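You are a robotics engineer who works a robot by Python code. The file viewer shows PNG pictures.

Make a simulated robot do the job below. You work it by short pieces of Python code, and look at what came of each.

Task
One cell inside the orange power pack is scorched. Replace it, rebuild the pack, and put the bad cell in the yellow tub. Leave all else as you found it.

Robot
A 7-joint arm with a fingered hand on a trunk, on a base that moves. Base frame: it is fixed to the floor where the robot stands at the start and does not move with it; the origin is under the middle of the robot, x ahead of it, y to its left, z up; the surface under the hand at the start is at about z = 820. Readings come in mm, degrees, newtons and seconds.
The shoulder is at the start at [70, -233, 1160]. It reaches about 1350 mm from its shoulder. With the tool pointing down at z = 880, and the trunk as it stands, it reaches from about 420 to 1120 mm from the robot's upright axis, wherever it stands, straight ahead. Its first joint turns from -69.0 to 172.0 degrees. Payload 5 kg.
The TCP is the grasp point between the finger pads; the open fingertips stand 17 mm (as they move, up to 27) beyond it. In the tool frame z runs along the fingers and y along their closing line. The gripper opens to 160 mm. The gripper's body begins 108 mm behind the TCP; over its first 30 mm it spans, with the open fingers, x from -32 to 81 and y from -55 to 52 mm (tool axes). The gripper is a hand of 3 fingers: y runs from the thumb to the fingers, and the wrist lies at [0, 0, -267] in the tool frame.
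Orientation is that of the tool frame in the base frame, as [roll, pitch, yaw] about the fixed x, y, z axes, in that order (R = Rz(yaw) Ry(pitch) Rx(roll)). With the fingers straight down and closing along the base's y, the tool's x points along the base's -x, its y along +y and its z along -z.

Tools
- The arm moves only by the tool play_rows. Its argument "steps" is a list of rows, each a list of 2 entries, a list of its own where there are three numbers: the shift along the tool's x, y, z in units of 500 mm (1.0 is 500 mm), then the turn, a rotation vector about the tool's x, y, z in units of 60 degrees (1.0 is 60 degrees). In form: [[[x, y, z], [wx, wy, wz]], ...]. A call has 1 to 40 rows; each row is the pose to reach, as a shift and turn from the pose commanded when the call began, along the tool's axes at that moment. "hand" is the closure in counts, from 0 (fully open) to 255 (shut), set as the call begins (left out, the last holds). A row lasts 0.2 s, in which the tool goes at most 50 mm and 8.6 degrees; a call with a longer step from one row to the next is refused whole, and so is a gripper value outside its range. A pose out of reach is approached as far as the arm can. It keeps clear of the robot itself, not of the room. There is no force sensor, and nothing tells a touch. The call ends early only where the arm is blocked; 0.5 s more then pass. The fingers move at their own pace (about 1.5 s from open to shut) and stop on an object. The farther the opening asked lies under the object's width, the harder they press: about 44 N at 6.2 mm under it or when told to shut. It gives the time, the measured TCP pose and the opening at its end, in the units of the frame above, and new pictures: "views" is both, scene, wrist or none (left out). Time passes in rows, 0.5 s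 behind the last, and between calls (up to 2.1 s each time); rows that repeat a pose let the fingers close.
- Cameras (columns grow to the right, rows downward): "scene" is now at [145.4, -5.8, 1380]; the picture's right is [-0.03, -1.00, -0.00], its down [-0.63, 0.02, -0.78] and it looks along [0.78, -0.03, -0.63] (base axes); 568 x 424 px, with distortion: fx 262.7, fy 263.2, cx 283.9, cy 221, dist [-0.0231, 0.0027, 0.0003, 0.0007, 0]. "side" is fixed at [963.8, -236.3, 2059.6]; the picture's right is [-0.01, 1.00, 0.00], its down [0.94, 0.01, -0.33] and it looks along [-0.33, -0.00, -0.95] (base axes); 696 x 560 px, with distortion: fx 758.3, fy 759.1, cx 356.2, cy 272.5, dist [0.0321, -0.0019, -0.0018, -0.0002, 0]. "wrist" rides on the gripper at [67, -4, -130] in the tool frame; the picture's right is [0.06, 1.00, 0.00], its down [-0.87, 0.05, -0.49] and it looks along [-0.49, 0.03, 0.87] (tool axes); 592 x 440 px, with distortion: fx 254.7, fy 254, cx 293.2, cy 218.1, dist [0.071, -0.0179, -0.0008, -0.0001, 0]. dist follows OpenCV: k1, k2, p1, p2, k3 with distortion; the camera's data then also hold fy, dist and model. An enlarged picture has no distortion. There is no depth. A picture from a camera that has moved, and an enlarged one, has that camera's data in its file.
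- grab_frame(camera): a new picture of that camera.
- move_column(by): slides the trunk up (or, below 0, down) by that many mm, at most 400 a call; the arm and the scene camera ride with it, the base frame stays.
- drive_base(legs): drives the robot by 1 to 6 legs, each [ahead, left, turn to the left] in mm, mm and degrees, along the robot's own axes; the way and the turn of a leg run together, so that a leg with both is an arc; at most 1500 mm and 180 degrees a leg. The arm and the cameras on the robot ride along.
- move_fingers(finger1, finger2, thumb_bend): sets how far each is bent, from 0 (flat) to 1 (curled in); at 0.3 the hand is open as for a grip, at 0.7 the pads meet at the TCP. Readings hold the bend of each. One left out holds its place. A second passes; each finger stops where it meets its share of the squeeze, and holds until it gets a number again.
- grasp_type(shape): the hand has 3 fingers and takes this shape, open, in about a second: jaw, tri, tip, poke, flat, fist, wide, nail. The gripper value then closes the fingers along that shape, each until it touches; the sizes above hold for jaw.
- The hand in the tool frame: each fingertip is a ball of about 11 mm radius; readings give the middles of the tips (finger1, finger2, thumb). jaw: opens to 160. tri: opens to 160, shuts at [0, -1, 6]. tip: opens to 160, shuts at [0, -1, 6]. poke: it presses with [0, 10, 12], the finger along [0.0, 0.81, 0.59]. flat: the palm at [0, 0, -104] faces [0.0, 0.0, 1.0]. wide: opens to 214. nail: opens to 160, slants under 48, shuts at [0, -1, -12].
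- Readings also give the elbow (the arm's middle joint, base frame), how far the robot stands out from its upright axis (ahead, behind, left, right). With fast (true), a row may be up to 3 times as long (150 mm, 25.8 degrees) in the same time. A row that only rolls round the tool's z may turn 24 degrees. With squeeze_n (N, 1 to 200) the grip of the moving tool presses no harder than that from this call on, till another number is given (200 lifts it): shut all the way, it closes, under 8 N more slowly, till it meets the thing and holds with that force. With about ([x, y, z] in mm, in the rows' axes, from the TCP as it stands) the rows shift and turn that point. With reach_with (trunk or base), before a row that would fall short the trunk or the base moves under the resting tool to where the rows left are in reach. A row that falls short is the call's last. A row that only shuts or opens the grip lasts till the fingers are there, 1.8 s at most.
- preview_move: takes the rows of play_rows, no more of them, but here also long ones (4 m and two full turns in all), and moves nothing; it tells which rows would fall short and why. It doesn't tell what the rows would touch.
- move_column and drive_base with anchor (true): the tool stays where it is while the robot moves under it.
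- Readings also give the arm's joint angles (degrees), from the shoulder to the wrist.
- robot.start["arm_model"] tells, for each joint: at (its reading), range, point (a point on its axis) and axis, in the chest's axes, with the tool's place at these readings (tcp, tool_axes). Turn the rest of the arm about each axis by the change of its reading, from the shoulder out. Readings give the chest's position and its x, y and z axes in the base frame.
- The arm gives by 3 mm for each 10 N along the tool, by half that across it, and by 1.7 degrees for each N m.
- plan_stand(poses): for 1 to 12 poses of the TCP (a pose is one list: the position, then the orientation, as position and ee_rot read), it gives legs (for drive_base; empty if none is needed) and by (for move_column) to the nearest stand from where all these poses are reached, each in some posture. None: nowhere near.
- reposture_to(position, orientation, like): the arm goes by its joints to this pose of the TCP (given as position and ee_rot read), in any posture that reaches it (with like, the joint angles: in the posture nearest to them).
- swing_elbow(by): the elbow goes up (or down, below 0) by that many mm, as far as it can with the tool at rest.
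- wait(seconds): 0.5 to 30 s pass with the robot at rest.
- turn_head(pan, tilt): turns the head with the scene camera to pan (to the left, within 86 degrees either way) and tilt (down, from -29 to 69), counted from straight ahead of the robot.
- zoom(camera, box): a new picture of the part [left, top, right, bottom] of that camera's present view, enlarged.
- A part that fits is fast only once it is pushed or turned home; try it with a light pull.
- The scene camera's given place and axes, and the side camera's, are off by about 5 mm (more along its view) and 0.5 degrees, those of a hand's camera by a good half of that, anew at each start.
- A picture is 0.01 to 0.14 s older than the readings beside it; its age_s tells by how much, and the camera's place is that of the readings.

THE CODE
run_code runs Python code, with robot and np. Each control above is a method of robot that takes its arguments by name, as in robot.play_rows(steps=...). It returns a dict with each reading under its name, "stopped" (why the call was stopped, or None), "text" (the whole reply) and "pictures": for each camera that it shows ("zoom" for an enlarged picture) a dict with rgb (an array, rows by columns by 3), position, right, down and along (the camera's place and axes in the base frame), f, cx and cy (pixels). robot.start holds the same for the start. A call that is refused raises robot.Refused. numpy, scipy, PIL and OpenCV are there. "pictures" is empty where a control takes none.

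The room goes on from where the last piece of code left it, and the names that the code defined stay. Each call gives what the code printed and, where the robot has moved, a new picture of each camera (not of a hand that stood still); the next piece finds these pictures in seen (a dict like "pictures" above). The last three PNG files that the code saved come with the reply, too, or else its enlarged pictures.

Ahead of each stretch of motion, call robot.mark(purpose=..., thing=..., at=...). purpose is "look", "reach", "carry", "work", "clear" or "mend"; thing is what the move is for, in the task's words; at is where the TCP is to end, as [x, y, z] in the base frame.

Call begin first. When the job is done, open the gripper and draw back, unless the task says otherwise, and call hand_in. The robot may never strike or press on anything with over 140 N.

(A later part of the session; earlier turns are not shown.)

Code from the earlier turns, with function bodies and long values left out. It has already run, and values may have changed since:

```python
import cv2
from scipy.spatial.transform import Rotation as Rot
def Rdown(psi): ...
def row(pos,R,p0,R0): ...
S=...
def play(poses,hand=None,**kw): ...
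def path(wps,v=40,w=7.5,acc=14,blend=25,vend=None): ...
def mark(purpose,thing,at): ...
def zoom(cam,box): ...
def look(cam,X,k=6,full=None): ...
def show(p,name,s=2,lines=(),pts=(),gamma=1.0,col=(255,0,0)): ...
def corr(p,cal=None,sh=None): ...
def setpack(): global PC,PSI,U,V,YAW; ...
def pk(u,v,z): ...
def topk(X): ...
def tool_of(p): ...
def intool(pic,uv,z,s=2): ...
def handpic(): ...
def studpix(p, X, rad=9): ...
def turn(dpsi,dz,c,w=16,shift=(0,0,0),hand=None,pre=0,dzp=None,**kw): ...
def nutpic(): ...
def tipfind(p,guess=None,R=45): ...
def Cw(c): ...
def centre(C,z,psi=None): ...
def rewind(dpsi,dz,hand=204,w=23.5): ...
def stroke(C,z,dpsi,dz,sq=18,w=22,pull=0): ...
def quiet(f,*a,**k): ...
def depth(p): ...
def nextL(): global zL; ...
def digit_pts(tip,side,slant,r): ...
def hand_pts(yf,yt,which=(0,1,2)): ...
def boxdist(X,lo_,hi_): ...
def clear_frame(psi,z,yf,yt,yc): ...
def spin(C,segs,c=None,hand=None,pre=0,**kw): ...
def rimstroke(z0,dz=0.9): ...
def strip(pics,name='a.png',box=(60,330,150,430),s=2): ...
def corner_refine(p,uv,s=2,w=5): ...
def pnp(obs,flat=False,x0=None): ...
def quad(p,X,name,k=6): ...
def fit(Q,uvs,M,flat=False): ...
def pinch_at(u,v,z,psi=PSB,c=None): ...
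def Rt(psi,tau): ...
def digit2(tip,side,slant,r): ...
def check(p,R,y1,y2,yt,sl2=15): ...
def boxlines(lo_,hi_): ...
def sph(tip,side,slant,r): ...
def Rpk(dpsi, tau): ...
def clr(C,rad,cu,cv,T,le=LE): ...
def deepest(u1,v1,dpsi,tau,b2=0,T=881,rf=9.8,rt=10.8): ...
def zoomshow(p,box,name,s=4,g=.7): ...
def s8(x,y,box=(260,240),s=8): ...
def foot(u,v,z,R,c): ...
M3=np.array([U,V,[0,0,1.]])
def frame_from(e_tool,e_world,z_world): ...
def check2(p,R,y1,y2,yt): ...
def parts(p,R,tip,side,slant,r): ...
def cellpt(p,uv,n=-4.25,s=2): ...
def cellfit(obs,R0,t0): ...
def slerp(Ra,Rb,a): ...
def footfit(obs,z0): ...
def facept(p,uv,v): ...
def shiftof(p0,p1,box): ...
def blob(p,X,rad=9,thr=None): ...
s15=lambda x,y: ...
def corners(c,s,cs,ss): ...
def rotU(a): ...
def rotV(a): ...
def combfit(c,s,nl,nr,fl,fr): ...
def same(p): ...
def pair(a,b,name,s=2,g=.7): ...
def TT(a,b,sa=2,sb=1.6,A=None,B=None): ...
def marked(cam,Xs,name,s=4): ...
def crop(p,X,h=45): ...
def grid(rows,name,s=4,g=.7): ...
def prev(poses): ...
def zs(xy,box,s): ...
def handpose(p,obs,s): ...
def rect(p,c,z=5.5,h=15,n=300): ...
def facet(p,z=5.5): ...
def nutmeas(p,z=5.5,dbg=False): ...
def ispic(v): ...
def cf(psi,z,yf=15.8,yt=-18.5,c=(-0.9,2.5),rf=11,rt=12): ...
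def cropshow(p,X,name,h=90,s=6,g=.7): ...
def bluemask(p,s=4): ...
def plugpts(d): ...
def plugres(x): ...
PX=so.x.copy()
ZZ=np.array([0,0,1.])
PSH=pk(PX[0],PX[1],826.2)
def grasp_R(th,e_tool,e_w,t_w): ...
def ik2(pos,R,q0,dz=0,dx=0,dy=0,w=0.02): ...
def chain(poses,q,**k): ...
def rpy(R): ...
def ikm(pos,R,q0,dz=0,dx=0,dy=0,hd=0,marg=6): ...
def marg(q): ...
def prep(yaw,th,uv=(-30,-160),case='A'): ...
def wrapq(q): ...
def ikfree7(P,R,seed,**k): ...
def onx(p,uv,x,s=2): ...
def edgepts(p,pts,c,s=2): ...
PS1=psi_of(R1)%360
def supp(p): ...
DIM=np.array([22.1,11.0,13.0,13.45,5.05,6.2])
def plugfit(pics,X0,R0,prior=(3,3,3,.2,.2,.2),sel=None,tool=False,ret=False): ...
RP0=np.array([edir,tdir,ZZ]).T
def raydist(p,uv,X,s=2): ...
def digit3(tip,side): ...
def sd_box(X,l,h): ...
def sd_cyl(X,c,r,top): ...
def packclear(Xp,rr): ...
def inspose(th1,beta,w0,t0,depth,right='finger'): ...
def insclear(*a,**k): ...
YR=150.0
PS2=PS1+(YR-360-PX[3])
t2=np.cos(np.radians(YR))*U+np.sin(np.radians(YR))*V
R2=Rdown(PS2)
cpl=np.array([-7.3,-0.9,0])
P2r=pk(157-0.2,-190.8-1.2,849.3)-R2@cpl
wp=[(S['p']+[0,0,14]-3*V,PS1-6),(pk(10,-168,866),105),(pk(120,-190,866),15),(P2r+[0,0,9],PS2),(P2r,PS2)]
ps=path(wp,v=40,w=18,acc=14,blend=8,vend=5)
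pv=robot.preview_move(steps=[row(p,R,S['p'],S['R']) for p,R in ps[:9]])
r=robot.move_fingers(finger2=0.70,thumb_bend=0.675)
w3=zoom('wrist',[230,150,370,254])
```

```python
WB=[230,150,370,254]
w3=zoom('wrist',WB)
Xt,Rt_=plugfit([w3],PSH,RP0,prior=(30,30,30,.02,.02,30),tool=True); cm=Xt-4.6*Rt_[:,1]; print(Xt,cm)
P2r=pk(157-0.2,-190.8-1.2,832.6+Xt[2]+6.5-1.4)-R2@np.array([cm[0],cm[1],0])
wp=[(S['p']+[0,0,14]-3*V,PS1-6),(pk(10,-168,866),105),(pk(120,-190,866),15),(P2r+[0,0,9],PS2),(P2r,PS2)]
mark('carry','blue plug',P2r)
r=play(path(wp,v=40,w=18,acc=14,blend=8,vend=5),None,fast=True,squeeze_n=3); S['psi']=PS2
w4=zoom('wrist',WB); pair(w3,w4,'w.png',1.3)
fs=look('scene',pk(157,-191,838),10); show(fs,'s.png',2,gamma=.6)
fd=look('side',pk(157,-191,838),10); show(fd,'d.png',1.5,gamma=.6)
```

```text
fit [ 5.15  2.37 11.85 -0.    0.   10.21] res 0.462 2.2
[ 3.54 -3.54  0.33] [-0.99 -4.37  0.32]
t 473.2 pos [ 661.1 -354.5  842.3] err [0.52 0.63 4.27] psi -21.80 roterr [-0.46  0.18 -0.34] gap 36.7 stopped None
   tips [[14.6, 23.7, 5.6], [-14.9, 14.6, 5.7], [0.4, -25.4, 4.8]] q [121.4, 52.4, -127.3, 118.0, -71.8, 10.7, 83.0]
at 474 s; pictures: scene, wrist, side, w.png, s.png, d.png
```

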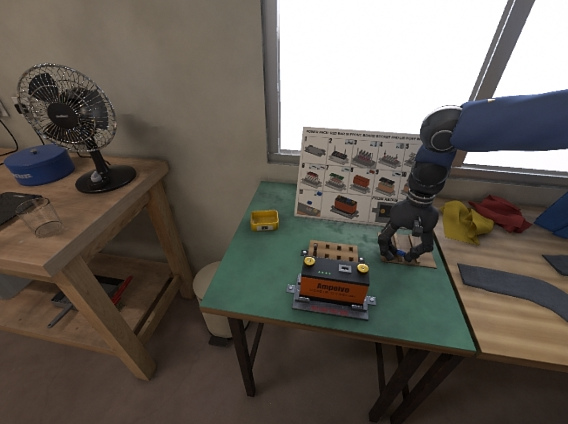

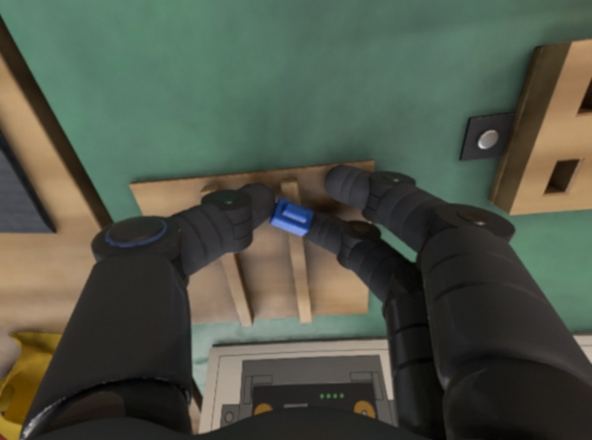

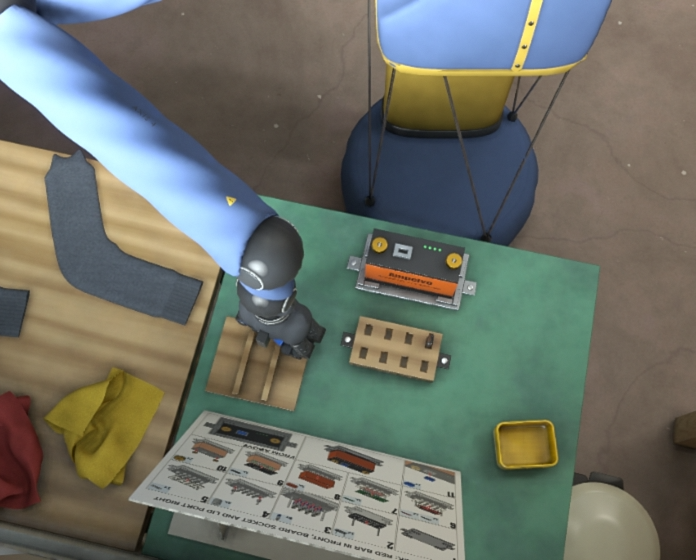

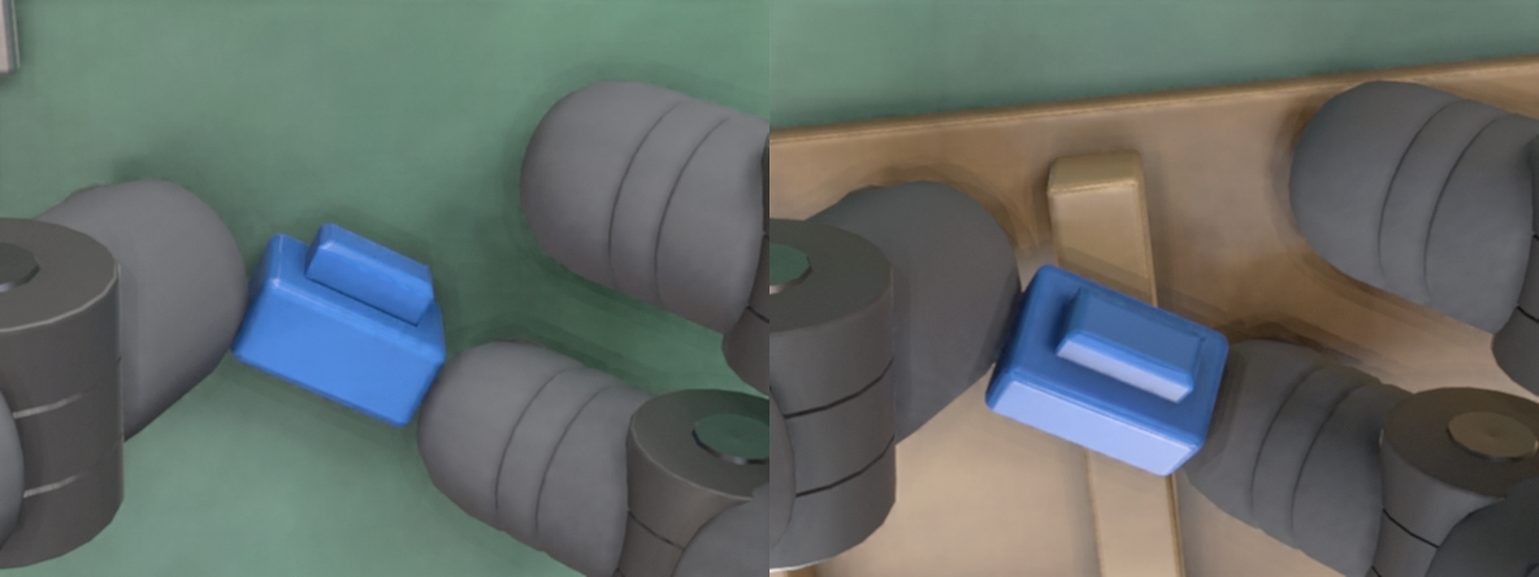

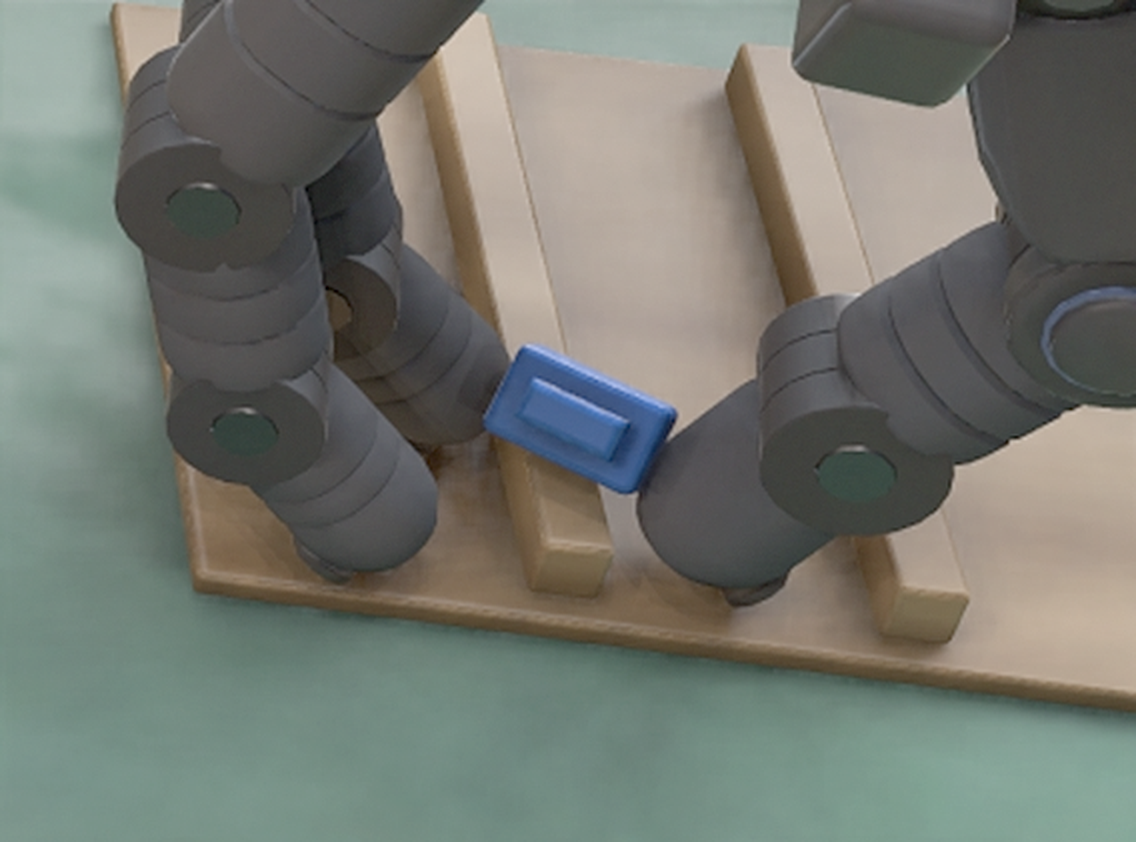

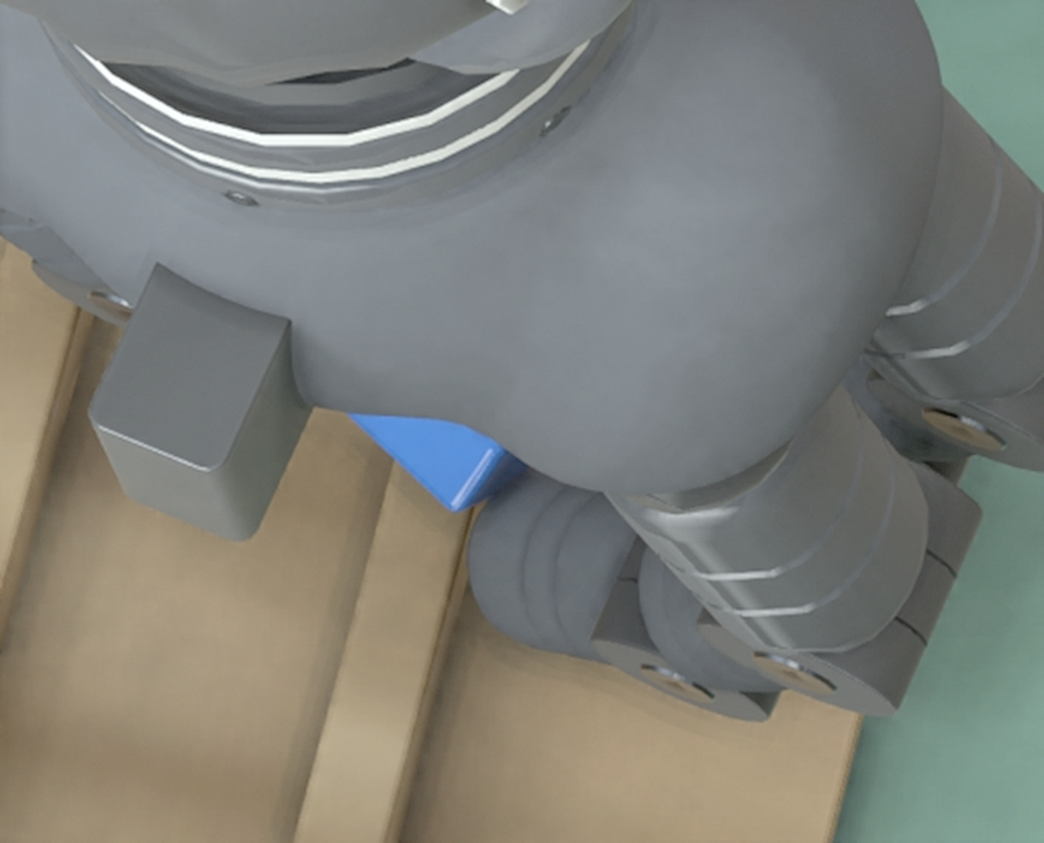

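```python
def bluemask(p,s=4):
    a=cv2.resize(p['rgb'],None,fx=s,fy=s,interpolation=cv2.INTER_CUBIC).astype(float); q=(a[...,2]-a[...,0])/(a[...,2]+a[...,0]+10); q2=(a[...,2]-a[...,1])/(a[...,2]+a[...,1]+10)
    m=((q>0.17)&(q2>0.06)).astype(np.uint8); m=cv2.morphologyEx(m,cv2.MORPH_OPEN,np.ones((5,5),np.uint8))
    n,lab,stt,cen=cv2.connectedComponentsWithStats(m); k=1+np.argmax(stt[1:,4]); ys,xs=np.nonzero(lab==k); return np.c_[xs,ys].astype(float)
def boxlines(X,R,d=None):
    L,H,W,l,h,b_=DIM; out=[]
    for (a,t0,t1,w_) in ((L/2,-H,0,W/2),(l/2,0,h,b_/2)):
        for t in (t0,t1): out.append(X+np.array([(a,t,w_),(-a,t,w_),(-a,t,-w_),(a,t,-w_),(a,t,w_)])@R.T)
        for sx in (-a,a):
            for sz in (-w_,w_): out.append(X+np.array([(sx,t0,sz),(sx,t1,sz)])@R.T)
    return out
def showfit(p,X,R,name,s=2,tool=False):
    if tool: tp,tR=tool_of(p); show(corr(p,sh=np.zeros(6)),name,s,lines=boxlines(tp+tR@X,tR@R),gamma=.7)
    else: show(corr(p),name,s,lines=boxlines(X,R),gamma=.7)
def toolfit(p,Xt0,Rt0,prior=(10,10,3,20,20,20)):
    tp,tR=tool_of(p); return plugfit([p],tp+tR@Xt0,tR@Rt0,prior=prior,tool=True)
RT0=np.array([[-0.352,0.936,0],[0.936,0.352,0],[0,0,-1.]]).T
print('before lift'); Xa,Ra=toolfit(w3,np.array([-2.4,-2,11.6]),RT0,(10,10,10,.02,.02,20)); print(Xa,'\n',Ra)
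w5=zoom('wrist',WB); fs=look('scene',pk(157,-191,838),10)
Rg=Rot.from_rotvec(RT0[:,0]*np.radians(45)).as_matrix()@RT0; print(Rg[:,1])
Xb_,Rb_=toolfit(w5,np.array([-4,-3,-3.]),Rg); print(Xb_,'\n',Rb_); showfit(w5,Xb_,Rb_,'w.png',2,True)
tp,tR=tool_of(w5); Xw,Rw=plugfit([fs,w5],tp+tR@Xb_,tR@Rb_,prior=(10,10,10,20,20,20)); print(topk(Xw),'\n',M3@Rw); showfit(fs,Xw,Rw,'s.png',2)
for nm,c in (('thumb',(0,-25.4,4.8)),('f2',(-15,14.9,6))): print(nm,'in plug frame',Rb_.T@(np.array(c)-Xb_))
```

```text
before lift
fit [-0.02 -1.   -0.46 -0.    0.   -1.97] res 0.062 0.35
[-2.17 -1.03 12.06] 
 [[-0.38  0.92 -0.  ]
 [ 0.92  0.38 -0.  ]
 [-0.   -0.   -1.  ]]
[ 0.66  0.25 -0.71]
fit [ -1.49   2.12  -0.71 -10.04 -10.42   0.08] res 0.059 0.32
[-1.83 -1.58 -2.3 ] 
 [[-0.35  0.8  -0.48]
 [ 0.93  0.31 -0.18]
 [ 0.01 -0.51 -0.86]]
fit [-0.35  0.04  1.39  3.36  2.28  0.66] res 0.112 0.35
[ 157.9  -188.58  845.27] 
 [[ 0.5  -0.71  0.49]
 [ 0.87  0.41 -0.28]
 [-0.    0.57  0.82]]
thumb in plug frame [-22.87  -9.48  -2.81]
f2 in plug frame [20.13 -9.73 -3.76]
at 474 s; pictures: w.png, s.png
```

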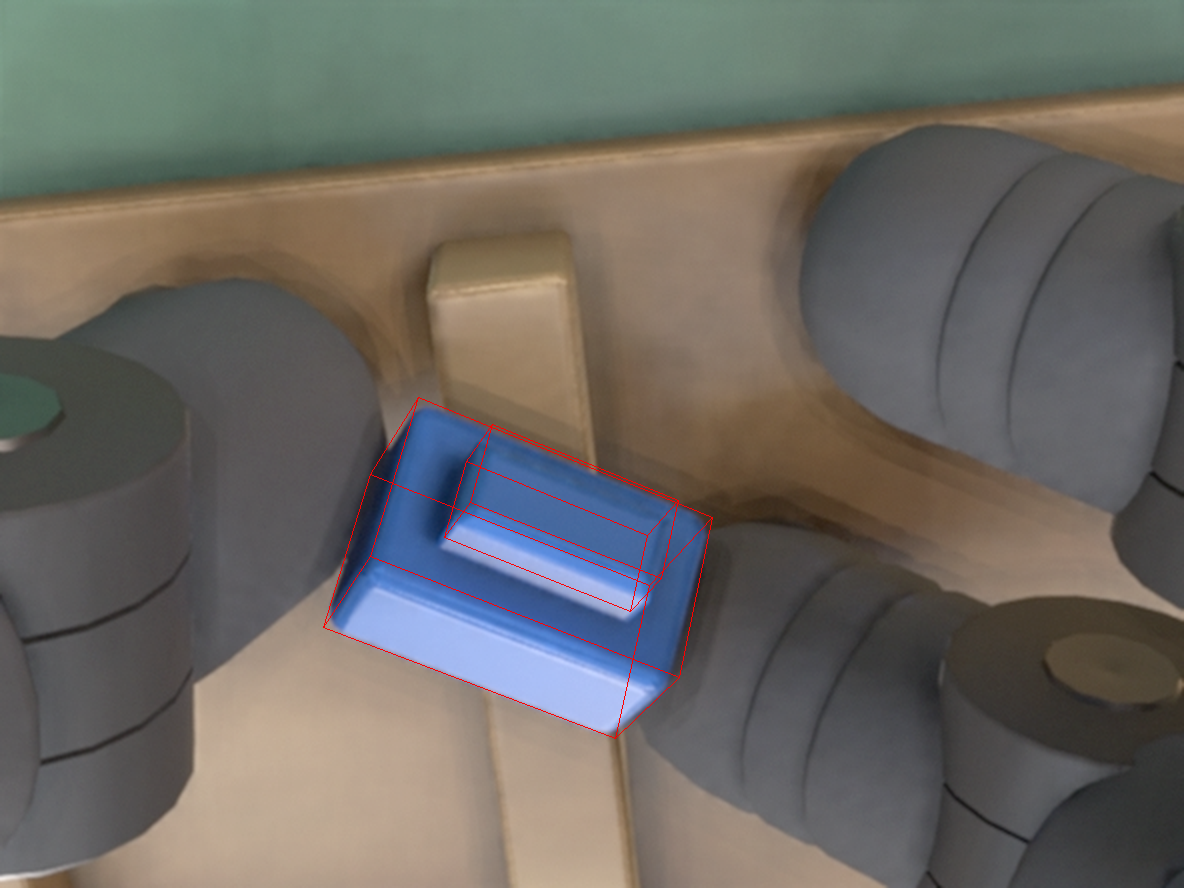

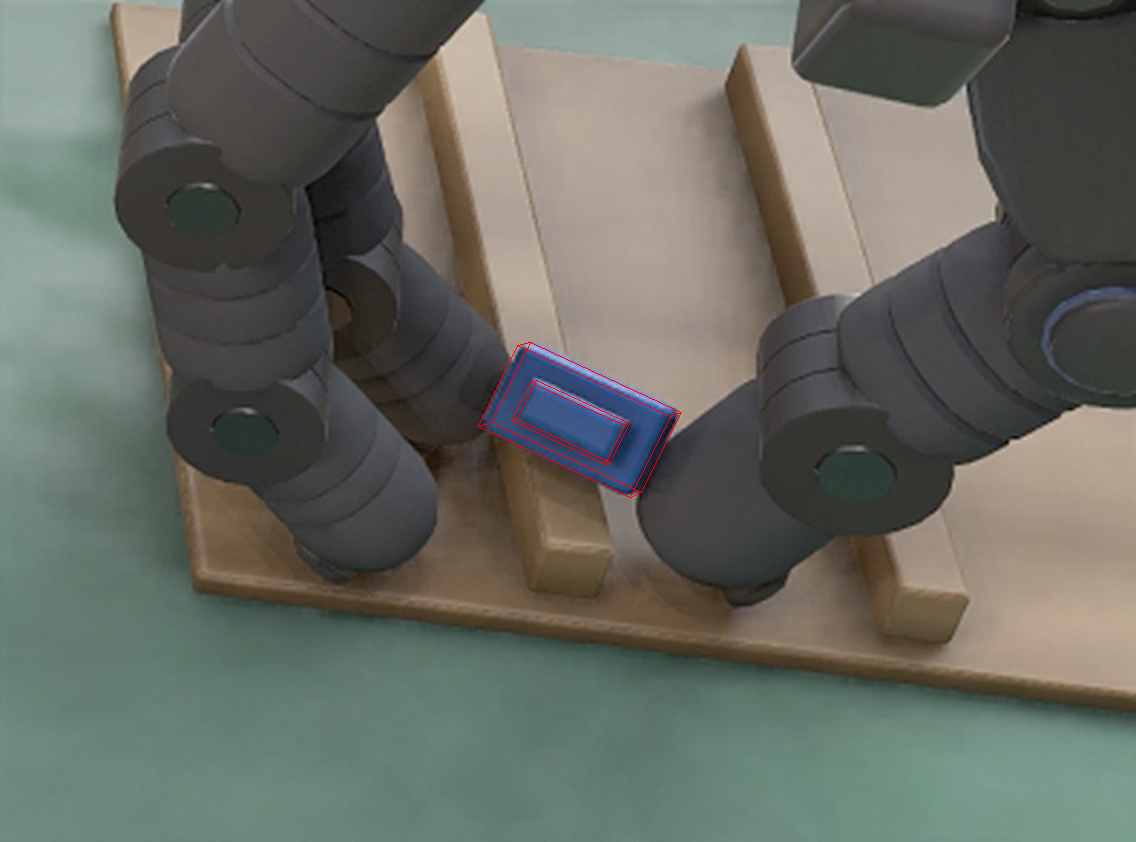

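```python
mark('mend','blue plug',S['p']+[0,0,4.5])
p0=S['p'].copy()
r=play([(p0+[0,0,2.2],S['R']),(p0+[0,0,3.9],S['R']),(p0+M3.T@np.array([-1.0,-1.0,4.2]),S['R']),(p0+M3.T@np.array([-2.0,-2.0,4.2]),S['R'])])
w6=zoom('wrist',WB); fs=look('scene',pk(157,-191,838),10)
Xb_,Rb_=toolfit(w6,Xb_,Rb_); tp,tR=tool_of(w6); Xw,Rw=plugfit([fs,w6],tp+tR@Xb_,tR@Rb_,prior=(10,10,10,20,20,20))
edge=Xw+Rw@np.array([0,-11,-6.5]); th_=np.array([Rw[0,1],Rw[1,1],0]); th_/=np.linalg.norm(th_)
print('tilt',np.degrees(np.arcsin(Rw[2,1])),'edge',topk(edge),'CoM when flat',topk(edge+6.4*th_)); pair(w5,w6,'w.png',1.3)
```

```text
t 475.1 pos [ 659.1 -355.9  843.6] err [0.89 0.76 1.37] psi -21.40 roterr [-0.24 -0.34  0.06] gap 36.1 stopped None
   tips [[14.6, 23.7, 5.6], [-14.9, 14.6, 5.7], [-0.1, -24.5, 6.5]] q [121.6, 52.9, -127.2, 118.7, -71.8, 10.4, 82.9]
fit [-0.04  0.26 -0.31 -0.2  -0.09  0.04] res 0.055 0.29
fit [ 0.2  -0.16  0.08  2.42  1.13  0.82] res 0.111 0.31
tilt 32.54248296227911 edge [ 160.62 -191.34  834.26] CoM when flat [ 155.02 -188.24  834.26]
at 475 s; pictures: scene, wrist, side, w.png
```

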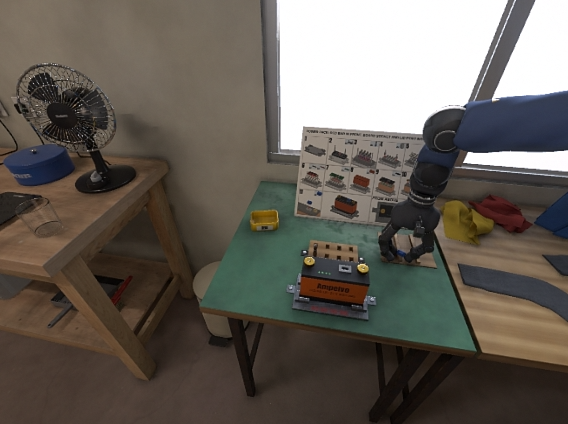

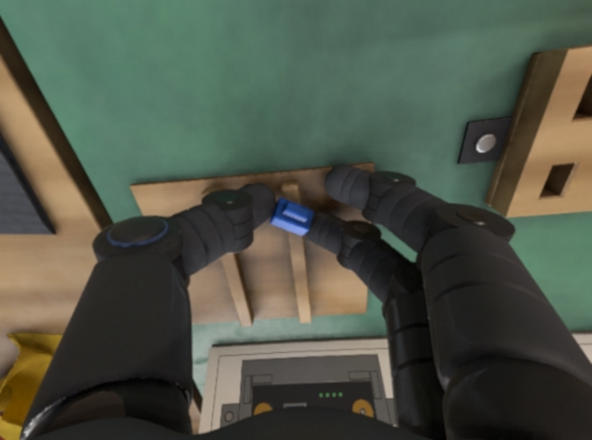

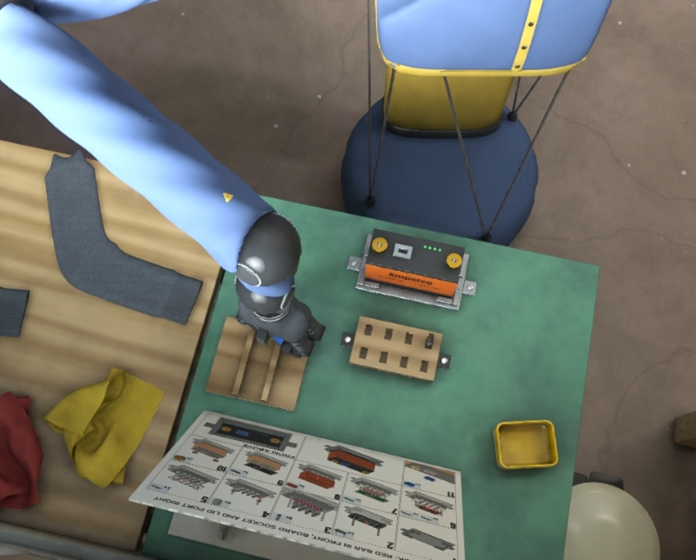

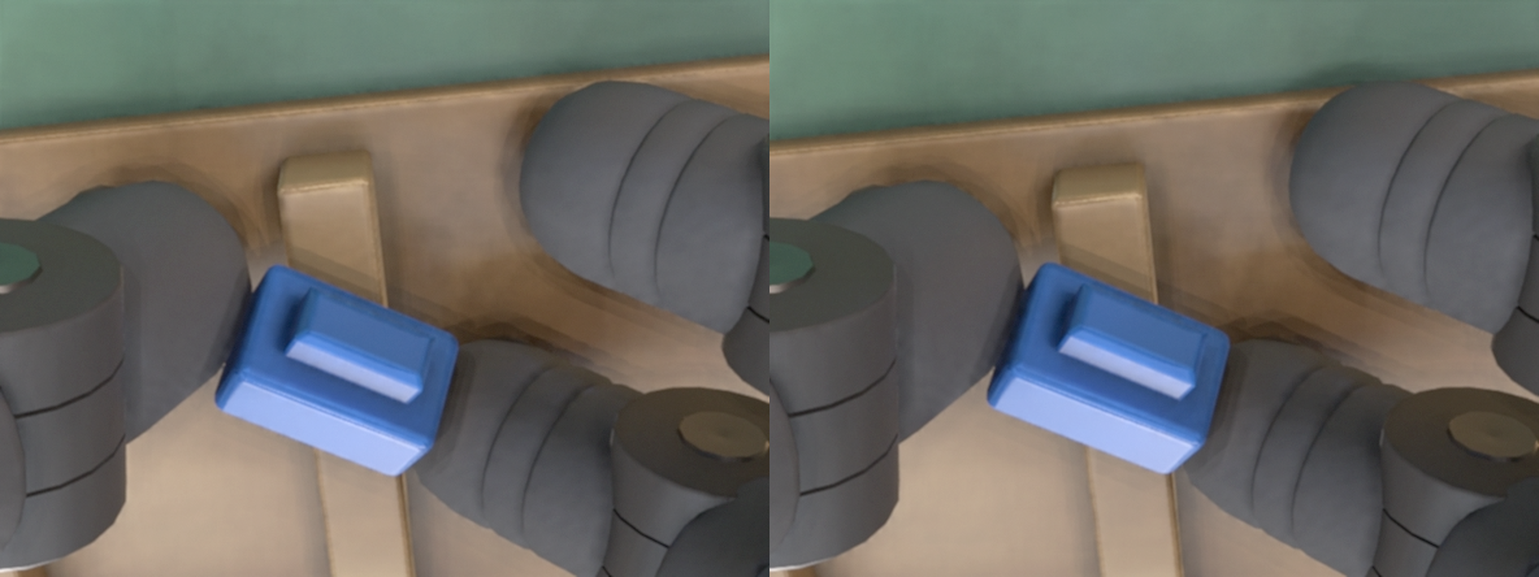

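```python
show(w6,'w.png',2,gamma=.7)
for z in (9.5,10.5,11.5):
    A_=[intool(w6,uv,z,1.3) for uv in ((284,203),(376,196),(331,560),(411,560))]
    n0_=(A_[0]+A_[1])/2; f0_=(A_[2]+A_[3])/2; d=(f0_-n0_)/np.linalg.norm(f0_-n0_); lat=np.array([d[1],-d[0],0])
    edge=Xb_+Rb_@np.array([0,-11,-6.5]); th_=np.array([Rb_[0,1],Rb_[1,1],0]); th_/=np.linalg.norm(th_); c=edge+6.4*th_
    print(z,'width',np.linalg.norm(A_[0]-A_[1]).round(1),np.linalg.norm(A_[2]-A_[3]).round(1),'edge z',edge[2].round(1),'lat dir',lat,'edge off',((edge-n0_)@lat).round(1),'CoM off',((c-n0_)@lat).round(1),'along',((c-n0_)@d).round(1))
```

```text
9.5 width 9.8 9.8 edge z 9.2 lat dir [0.16 0.99 0.  ] edge off -1.3 CoM off 1.9 along 11.5
10.5 width 9.9 9.9 edge z 9.2 lat dir [0.16 0.99 0.  ] edge off -1.2 CoM off 2.0 along 11.1
11.5 width 9.9 9.9 edge z 9.2 lat dir [0.16 0.99 0.  ] edge off -1.2 CoM off 2.1 along 10.7
at 475 s; pictures: w.png
```

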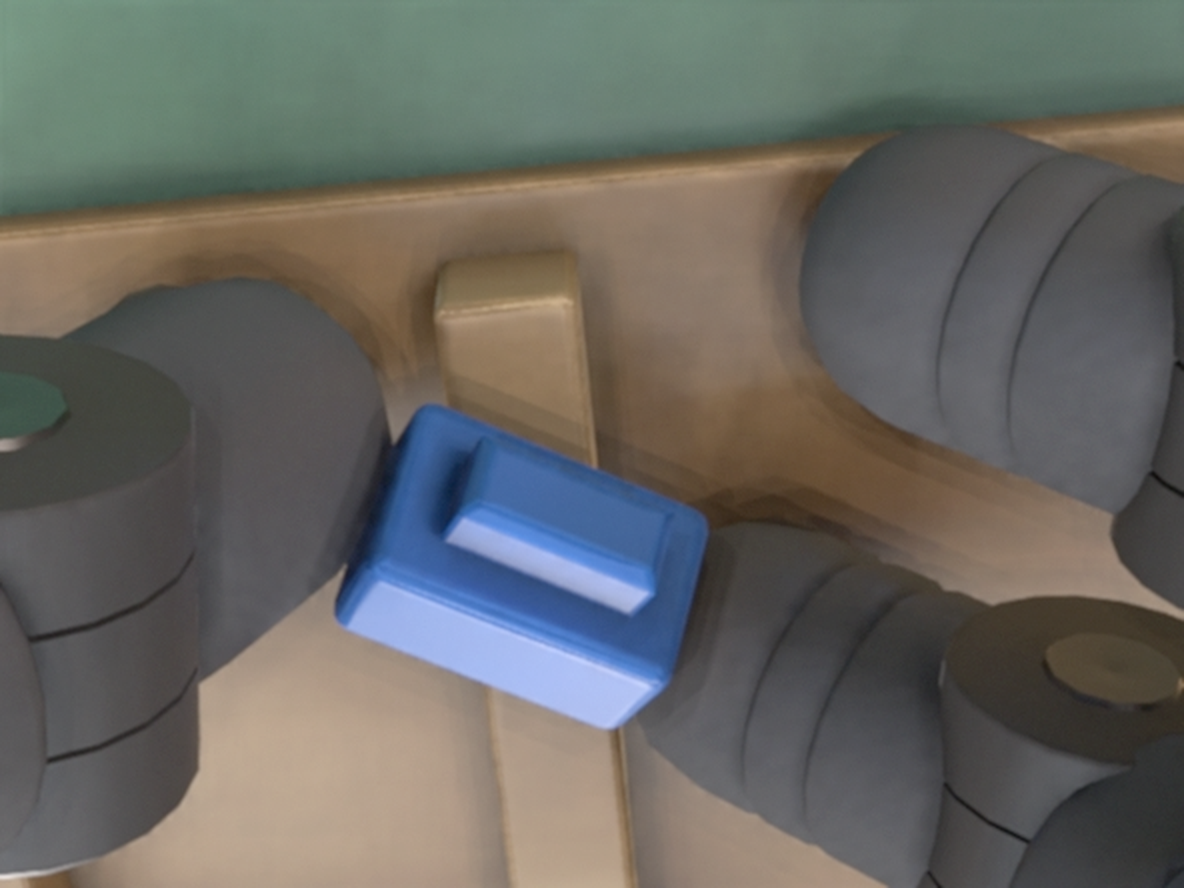

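```python
r=play([(S['p']+M3.T@np.array([0,-0.9,-0.8]),S['R'])])
r=robot.move_fingers(finger2=0.62,thumb_bend=0.62); print(r['t'],r['fingertips'],r['bend'])
w7=zoom('wrist',WB); pair(w6,w7,'w.png',1.3)
```

```text
t 475.8 pos [ 659.  -355.8  843.6] err [0.98 1.74 2.17] psi -21.40 roterr [-0.17 -0.15  0.06] gap 35.7 stopped None
   tips [[14.6, 23.7, 5.6], [-14.9, 14.6, 5.7], [-0.3, -24.3, 5.0]] q [121.6, 53.0, -127.2, 118.6, -71.8, 10.4, 82.7]
477.1 [[14.6, 23.7, 5.6], [-14.8, 16.5, 5.9], [0.3, -26.6, 5.1]] [0.63, 0.67, 0.63]
at 477 s; pictures: scene, wrist, side, w.png
```

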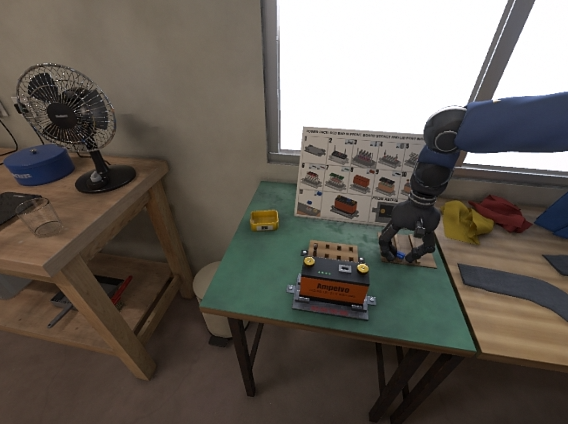

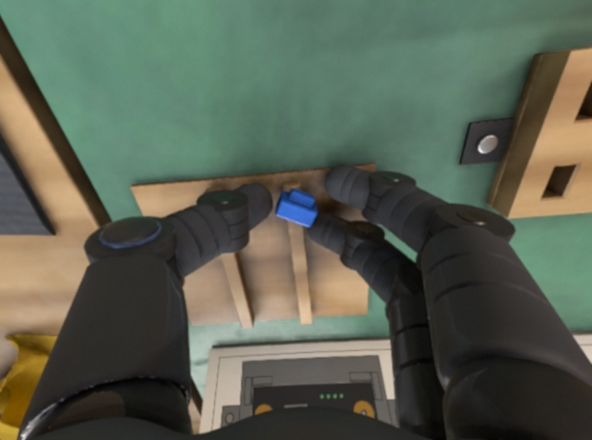

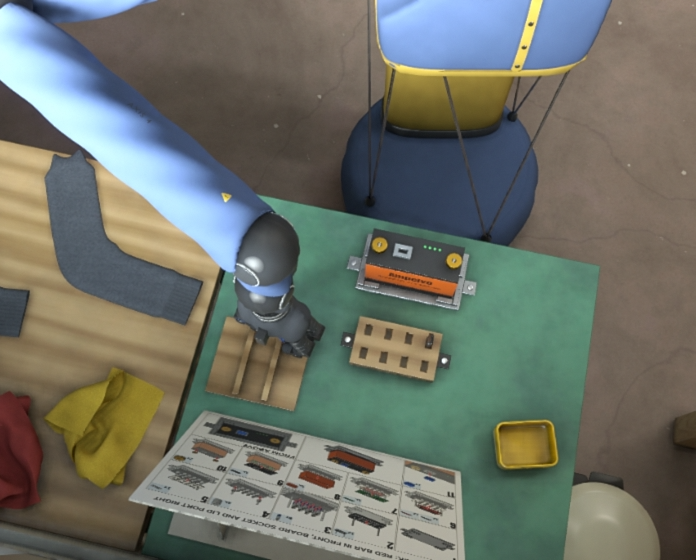

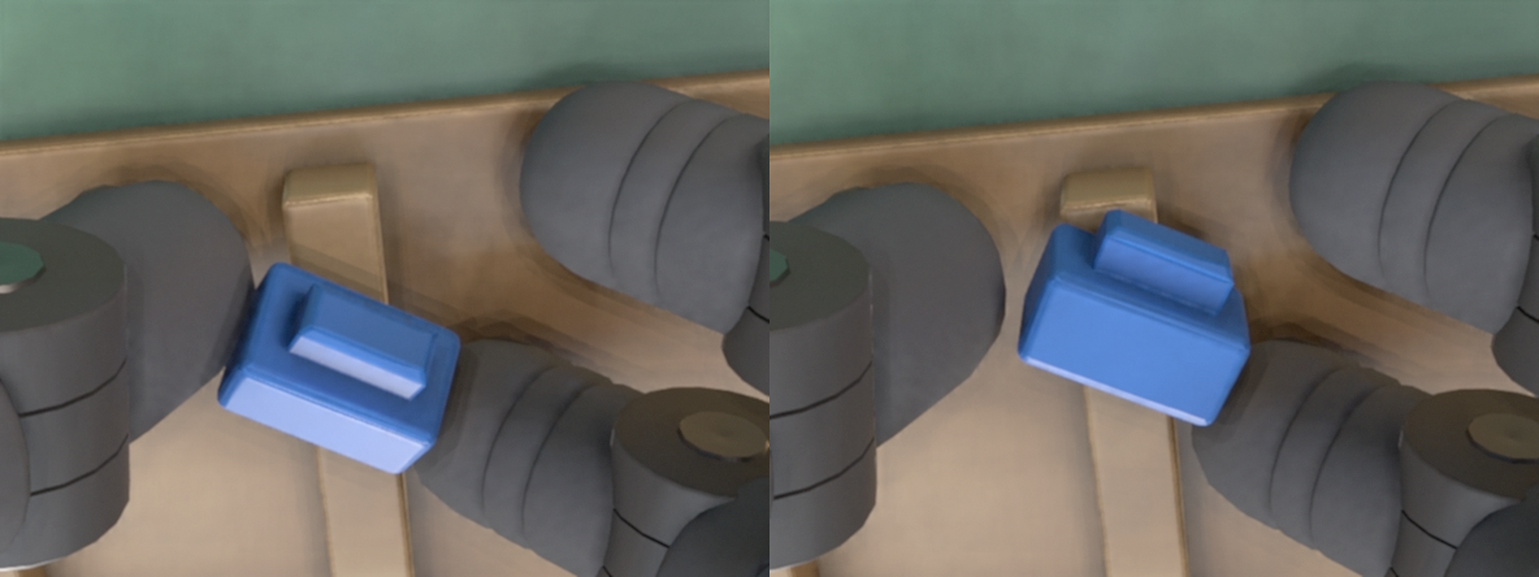

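```python
r=play([(S['p']+[0,0,3.0],S['R'])],None,squeeze_n=12)
r=robot.move_fingers(finger1=0.3,finger2=0.62,thumb_bend=0.625); print(r['t'],r['fingertips'],r['bend'])
w8=zoom('wrist',WB); fs=look('scene',pk(157,-191,838),10)
Xb_,Rb_=toolfit(w8,np.array([-1,0,5.]),RT0,(10,10,10,3,3,20)); print(Xb_,'\n',Rb_); showfit(w8,Xb_,Rb_,'w.png',1.6,True)
tp,tR=tool_of(w8); Xw,Rw=plugfit([fs],tp+tR@Xb_,tR@Rb_,prior=(10,10,1,.1,.1,20)); print(topk(Xw),topk(tp+tR@Xb_),'\n',M3@Rw); showfit(fs,Xw,Rw,'s.png',1.6)
```

```text
t 477.8 pos [ 657.7 -356.3  844.9] err [-0.32  1.24  0.47] psi -21.40 roterr [-0.07 -0.19  0.06] gap 44.7 stopped None
   tips [[14.6, 23.7, 5.6], [-15.0, 25.2, 5.7], [1.0, -32.8, 6.0]] q [121.8, 53.2, -127.1, 118.7, -71.9, 10.5, 82.5]
479.1 [[14.7, 54.2, 10.2], [-15.3, 26.9, 5.4], [-0.3, -28.3, 4.8]] [0.48, 0.62, 0.62]
fit [-3.65  3.36 -0.94 -0.03  0.31  1.59] res 0.048 0.17
[3.63 1.8  5.94] 
 [[-0.33  0.95 -0.  ]
 [ 0.95  0.33  0.  ]
 [ 0.   -0.   -1.  ]]
fit [ 8.62 -5.71 -6.19 -0.03  0.04  0.35] res 0.067 0.62
[ 160.1  -190.08  831.3 ] [ 150.49 -186.3   837.48] 
 [[ 0.47 -0.88  0.01]
 [ 0.88  0.47  0.  ]
 [-0.    0.    1.  ]]
at 479 s; pictures: scene, wrist, side, w.png, s.png
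```

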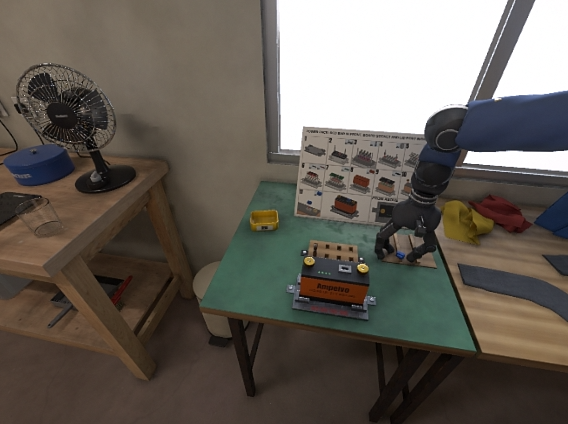

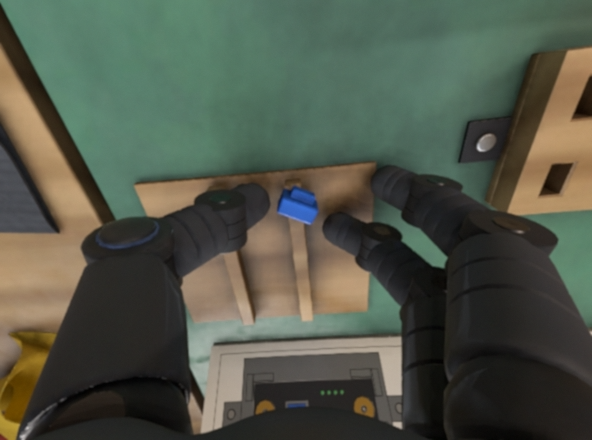

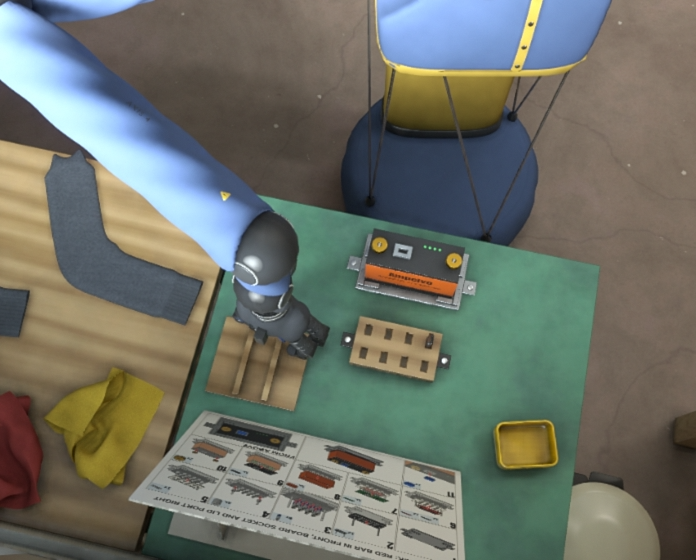

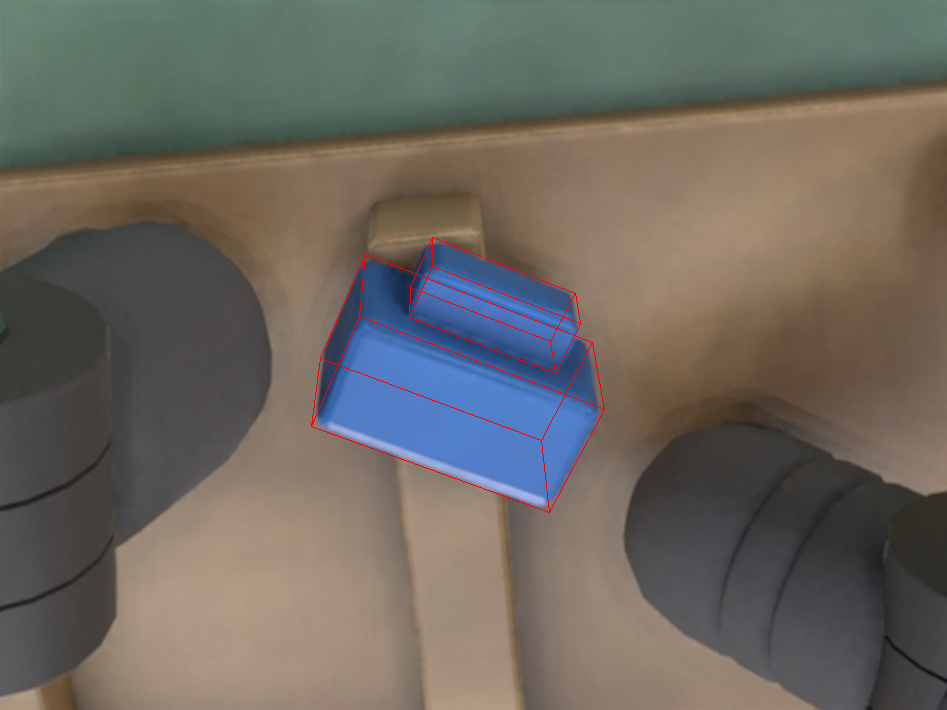

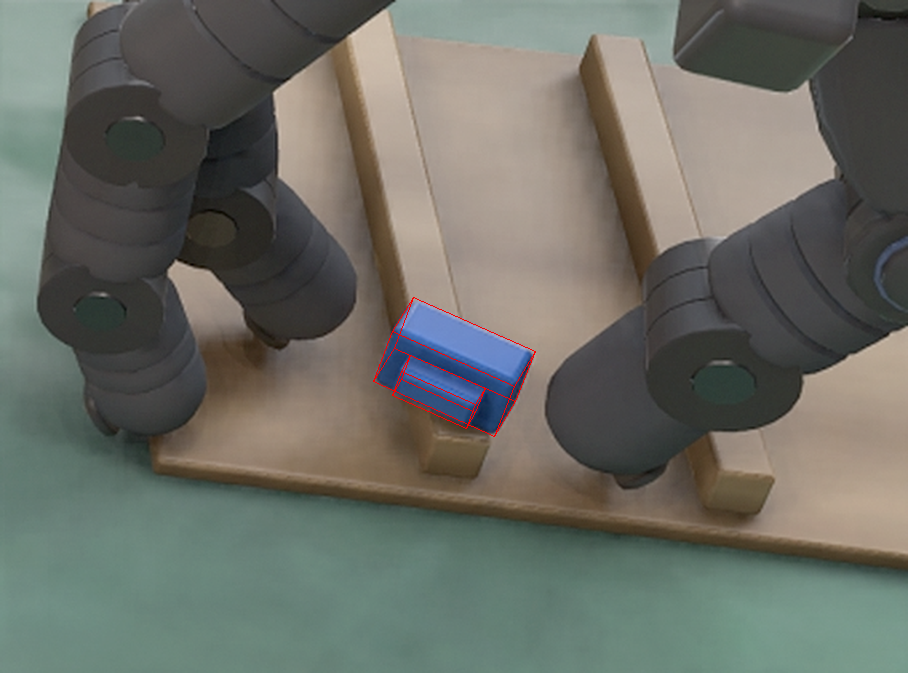

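```python
for th1 in (45,48,52):
    print(th1,[ (b,next(d for d in np.arange(5,-10,-0.25) if insclear(th1,b,0.5,-8.8,d).min()>0.2)) for b in (8,10,11,12,13,14)])
TH0=42
eB=np.array([-15,40.3,1.]); cB=np.array([-7.5,-0.65,5.4])
# plug in the commanded frame
Xc=S['p']+S['R']@Xb_; Rc=S['R']@Rb_; t3=Rc[:,1].copy(); t3[2]=0; t3/=np.linalg.norm(t3); e3=np.cross(t3,ZZ)
PIN2=Xc-8.8*t3+0.5*ZZ; R3=grasp_R(TH0,eB,e3,t3); P3=PIN2-R3@cB
c0=S['p']+S['R']@cB; rv=Rot.from_matrix(S['R'].T@R3).as_rotvec(); n=9
f=(1-np.cos(np.pi*np.arange(1,n+1)/n))/2; poses=[]
for a_ in f:
    R=S['R']@Rot.from_rotvec(rv*a_).as_matrix(); poses.append((c0+(PIN2-c0)*a_+ZZ*1.5*np.sin(np.pi*a_)-R@cB,R))
pv=robot.preview_move(steps=[row(p,R,S['p'],S['R']) for p,R in poses]); print(pv['text'][:300])
if pv['text'].startswith('every'):
    mark('reach','blue plug',P3); r=play(poses)
    w9=zoom('wrist',WB); Xe=R3.T@(Xc-P3); Re=R3.T@Rc
    Xb2,Rb2=toolfit(w9,Xe,Re,(10,10,10,1,1,1)); print('pinch centre in plug frame',Rb2.T@(cB-Xb2),'axis',Rb2.T@eB/np.linalg.norm(eB)); showfit(w9,Xb2,Rb2,'w.png',1.6,True)
    fs=look('scene',pk(157,-191,845),7); show(fs,'s.png',2,gamma=.6)
```

```text
45 [(8, np.float64(0.5)), (10, np.float64(1.25)), (11, np.float64(1.75)), (12, np.float64(1.25)), (13, np.float64(0.75)), (14, np.float64(0.25))]
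48 [(8, np.float64(0.25)), (10, np.float64(1.25)), (11, np.float64(1.75)), (12, np.float64(1.75)), (13, np.float64(1.25)), (14, np.float64(0.75))]
52 [(8, np.float64(0.25)), (10, np.float64(1.25)), (11, np.float64(1.75)), (12, np.float64(2.25)), (13, np.float64(1.75)), (14, np.float64(1.25))]
every row is in reach
fingertips at the last pose, as now bent (base frame): [[666.0, -305.0, 865.0], [679.0, -336.0, 842.0], [645.0, -381.0, 838.0]]
t 481.4 pos [ 659.9 -359.4  849.7] err [0.66 1.3  1.88] psi -26.04 roterr [ 0.18 -0.04 -0.18] gap 99.4 stopped None
   tips [[14.5, 85.9, 7.5], [-15.3, 26.9, 5.4], [0.0, -27.1, 5.0]] q [113.1, 49.8, -129.5, 91.9, -76.9, 55.1, 55.0]
fit [-1.94  1.5  -3.12 -0.37 -0.47  0.32] res 0.068 0.23
pinch centre in plug frame [  0.04 -11.26   3.56] axis [ 1.   -0.01  0.  ]
at 481 s; pictures: scene, wrist, side, w.png, s.png
```

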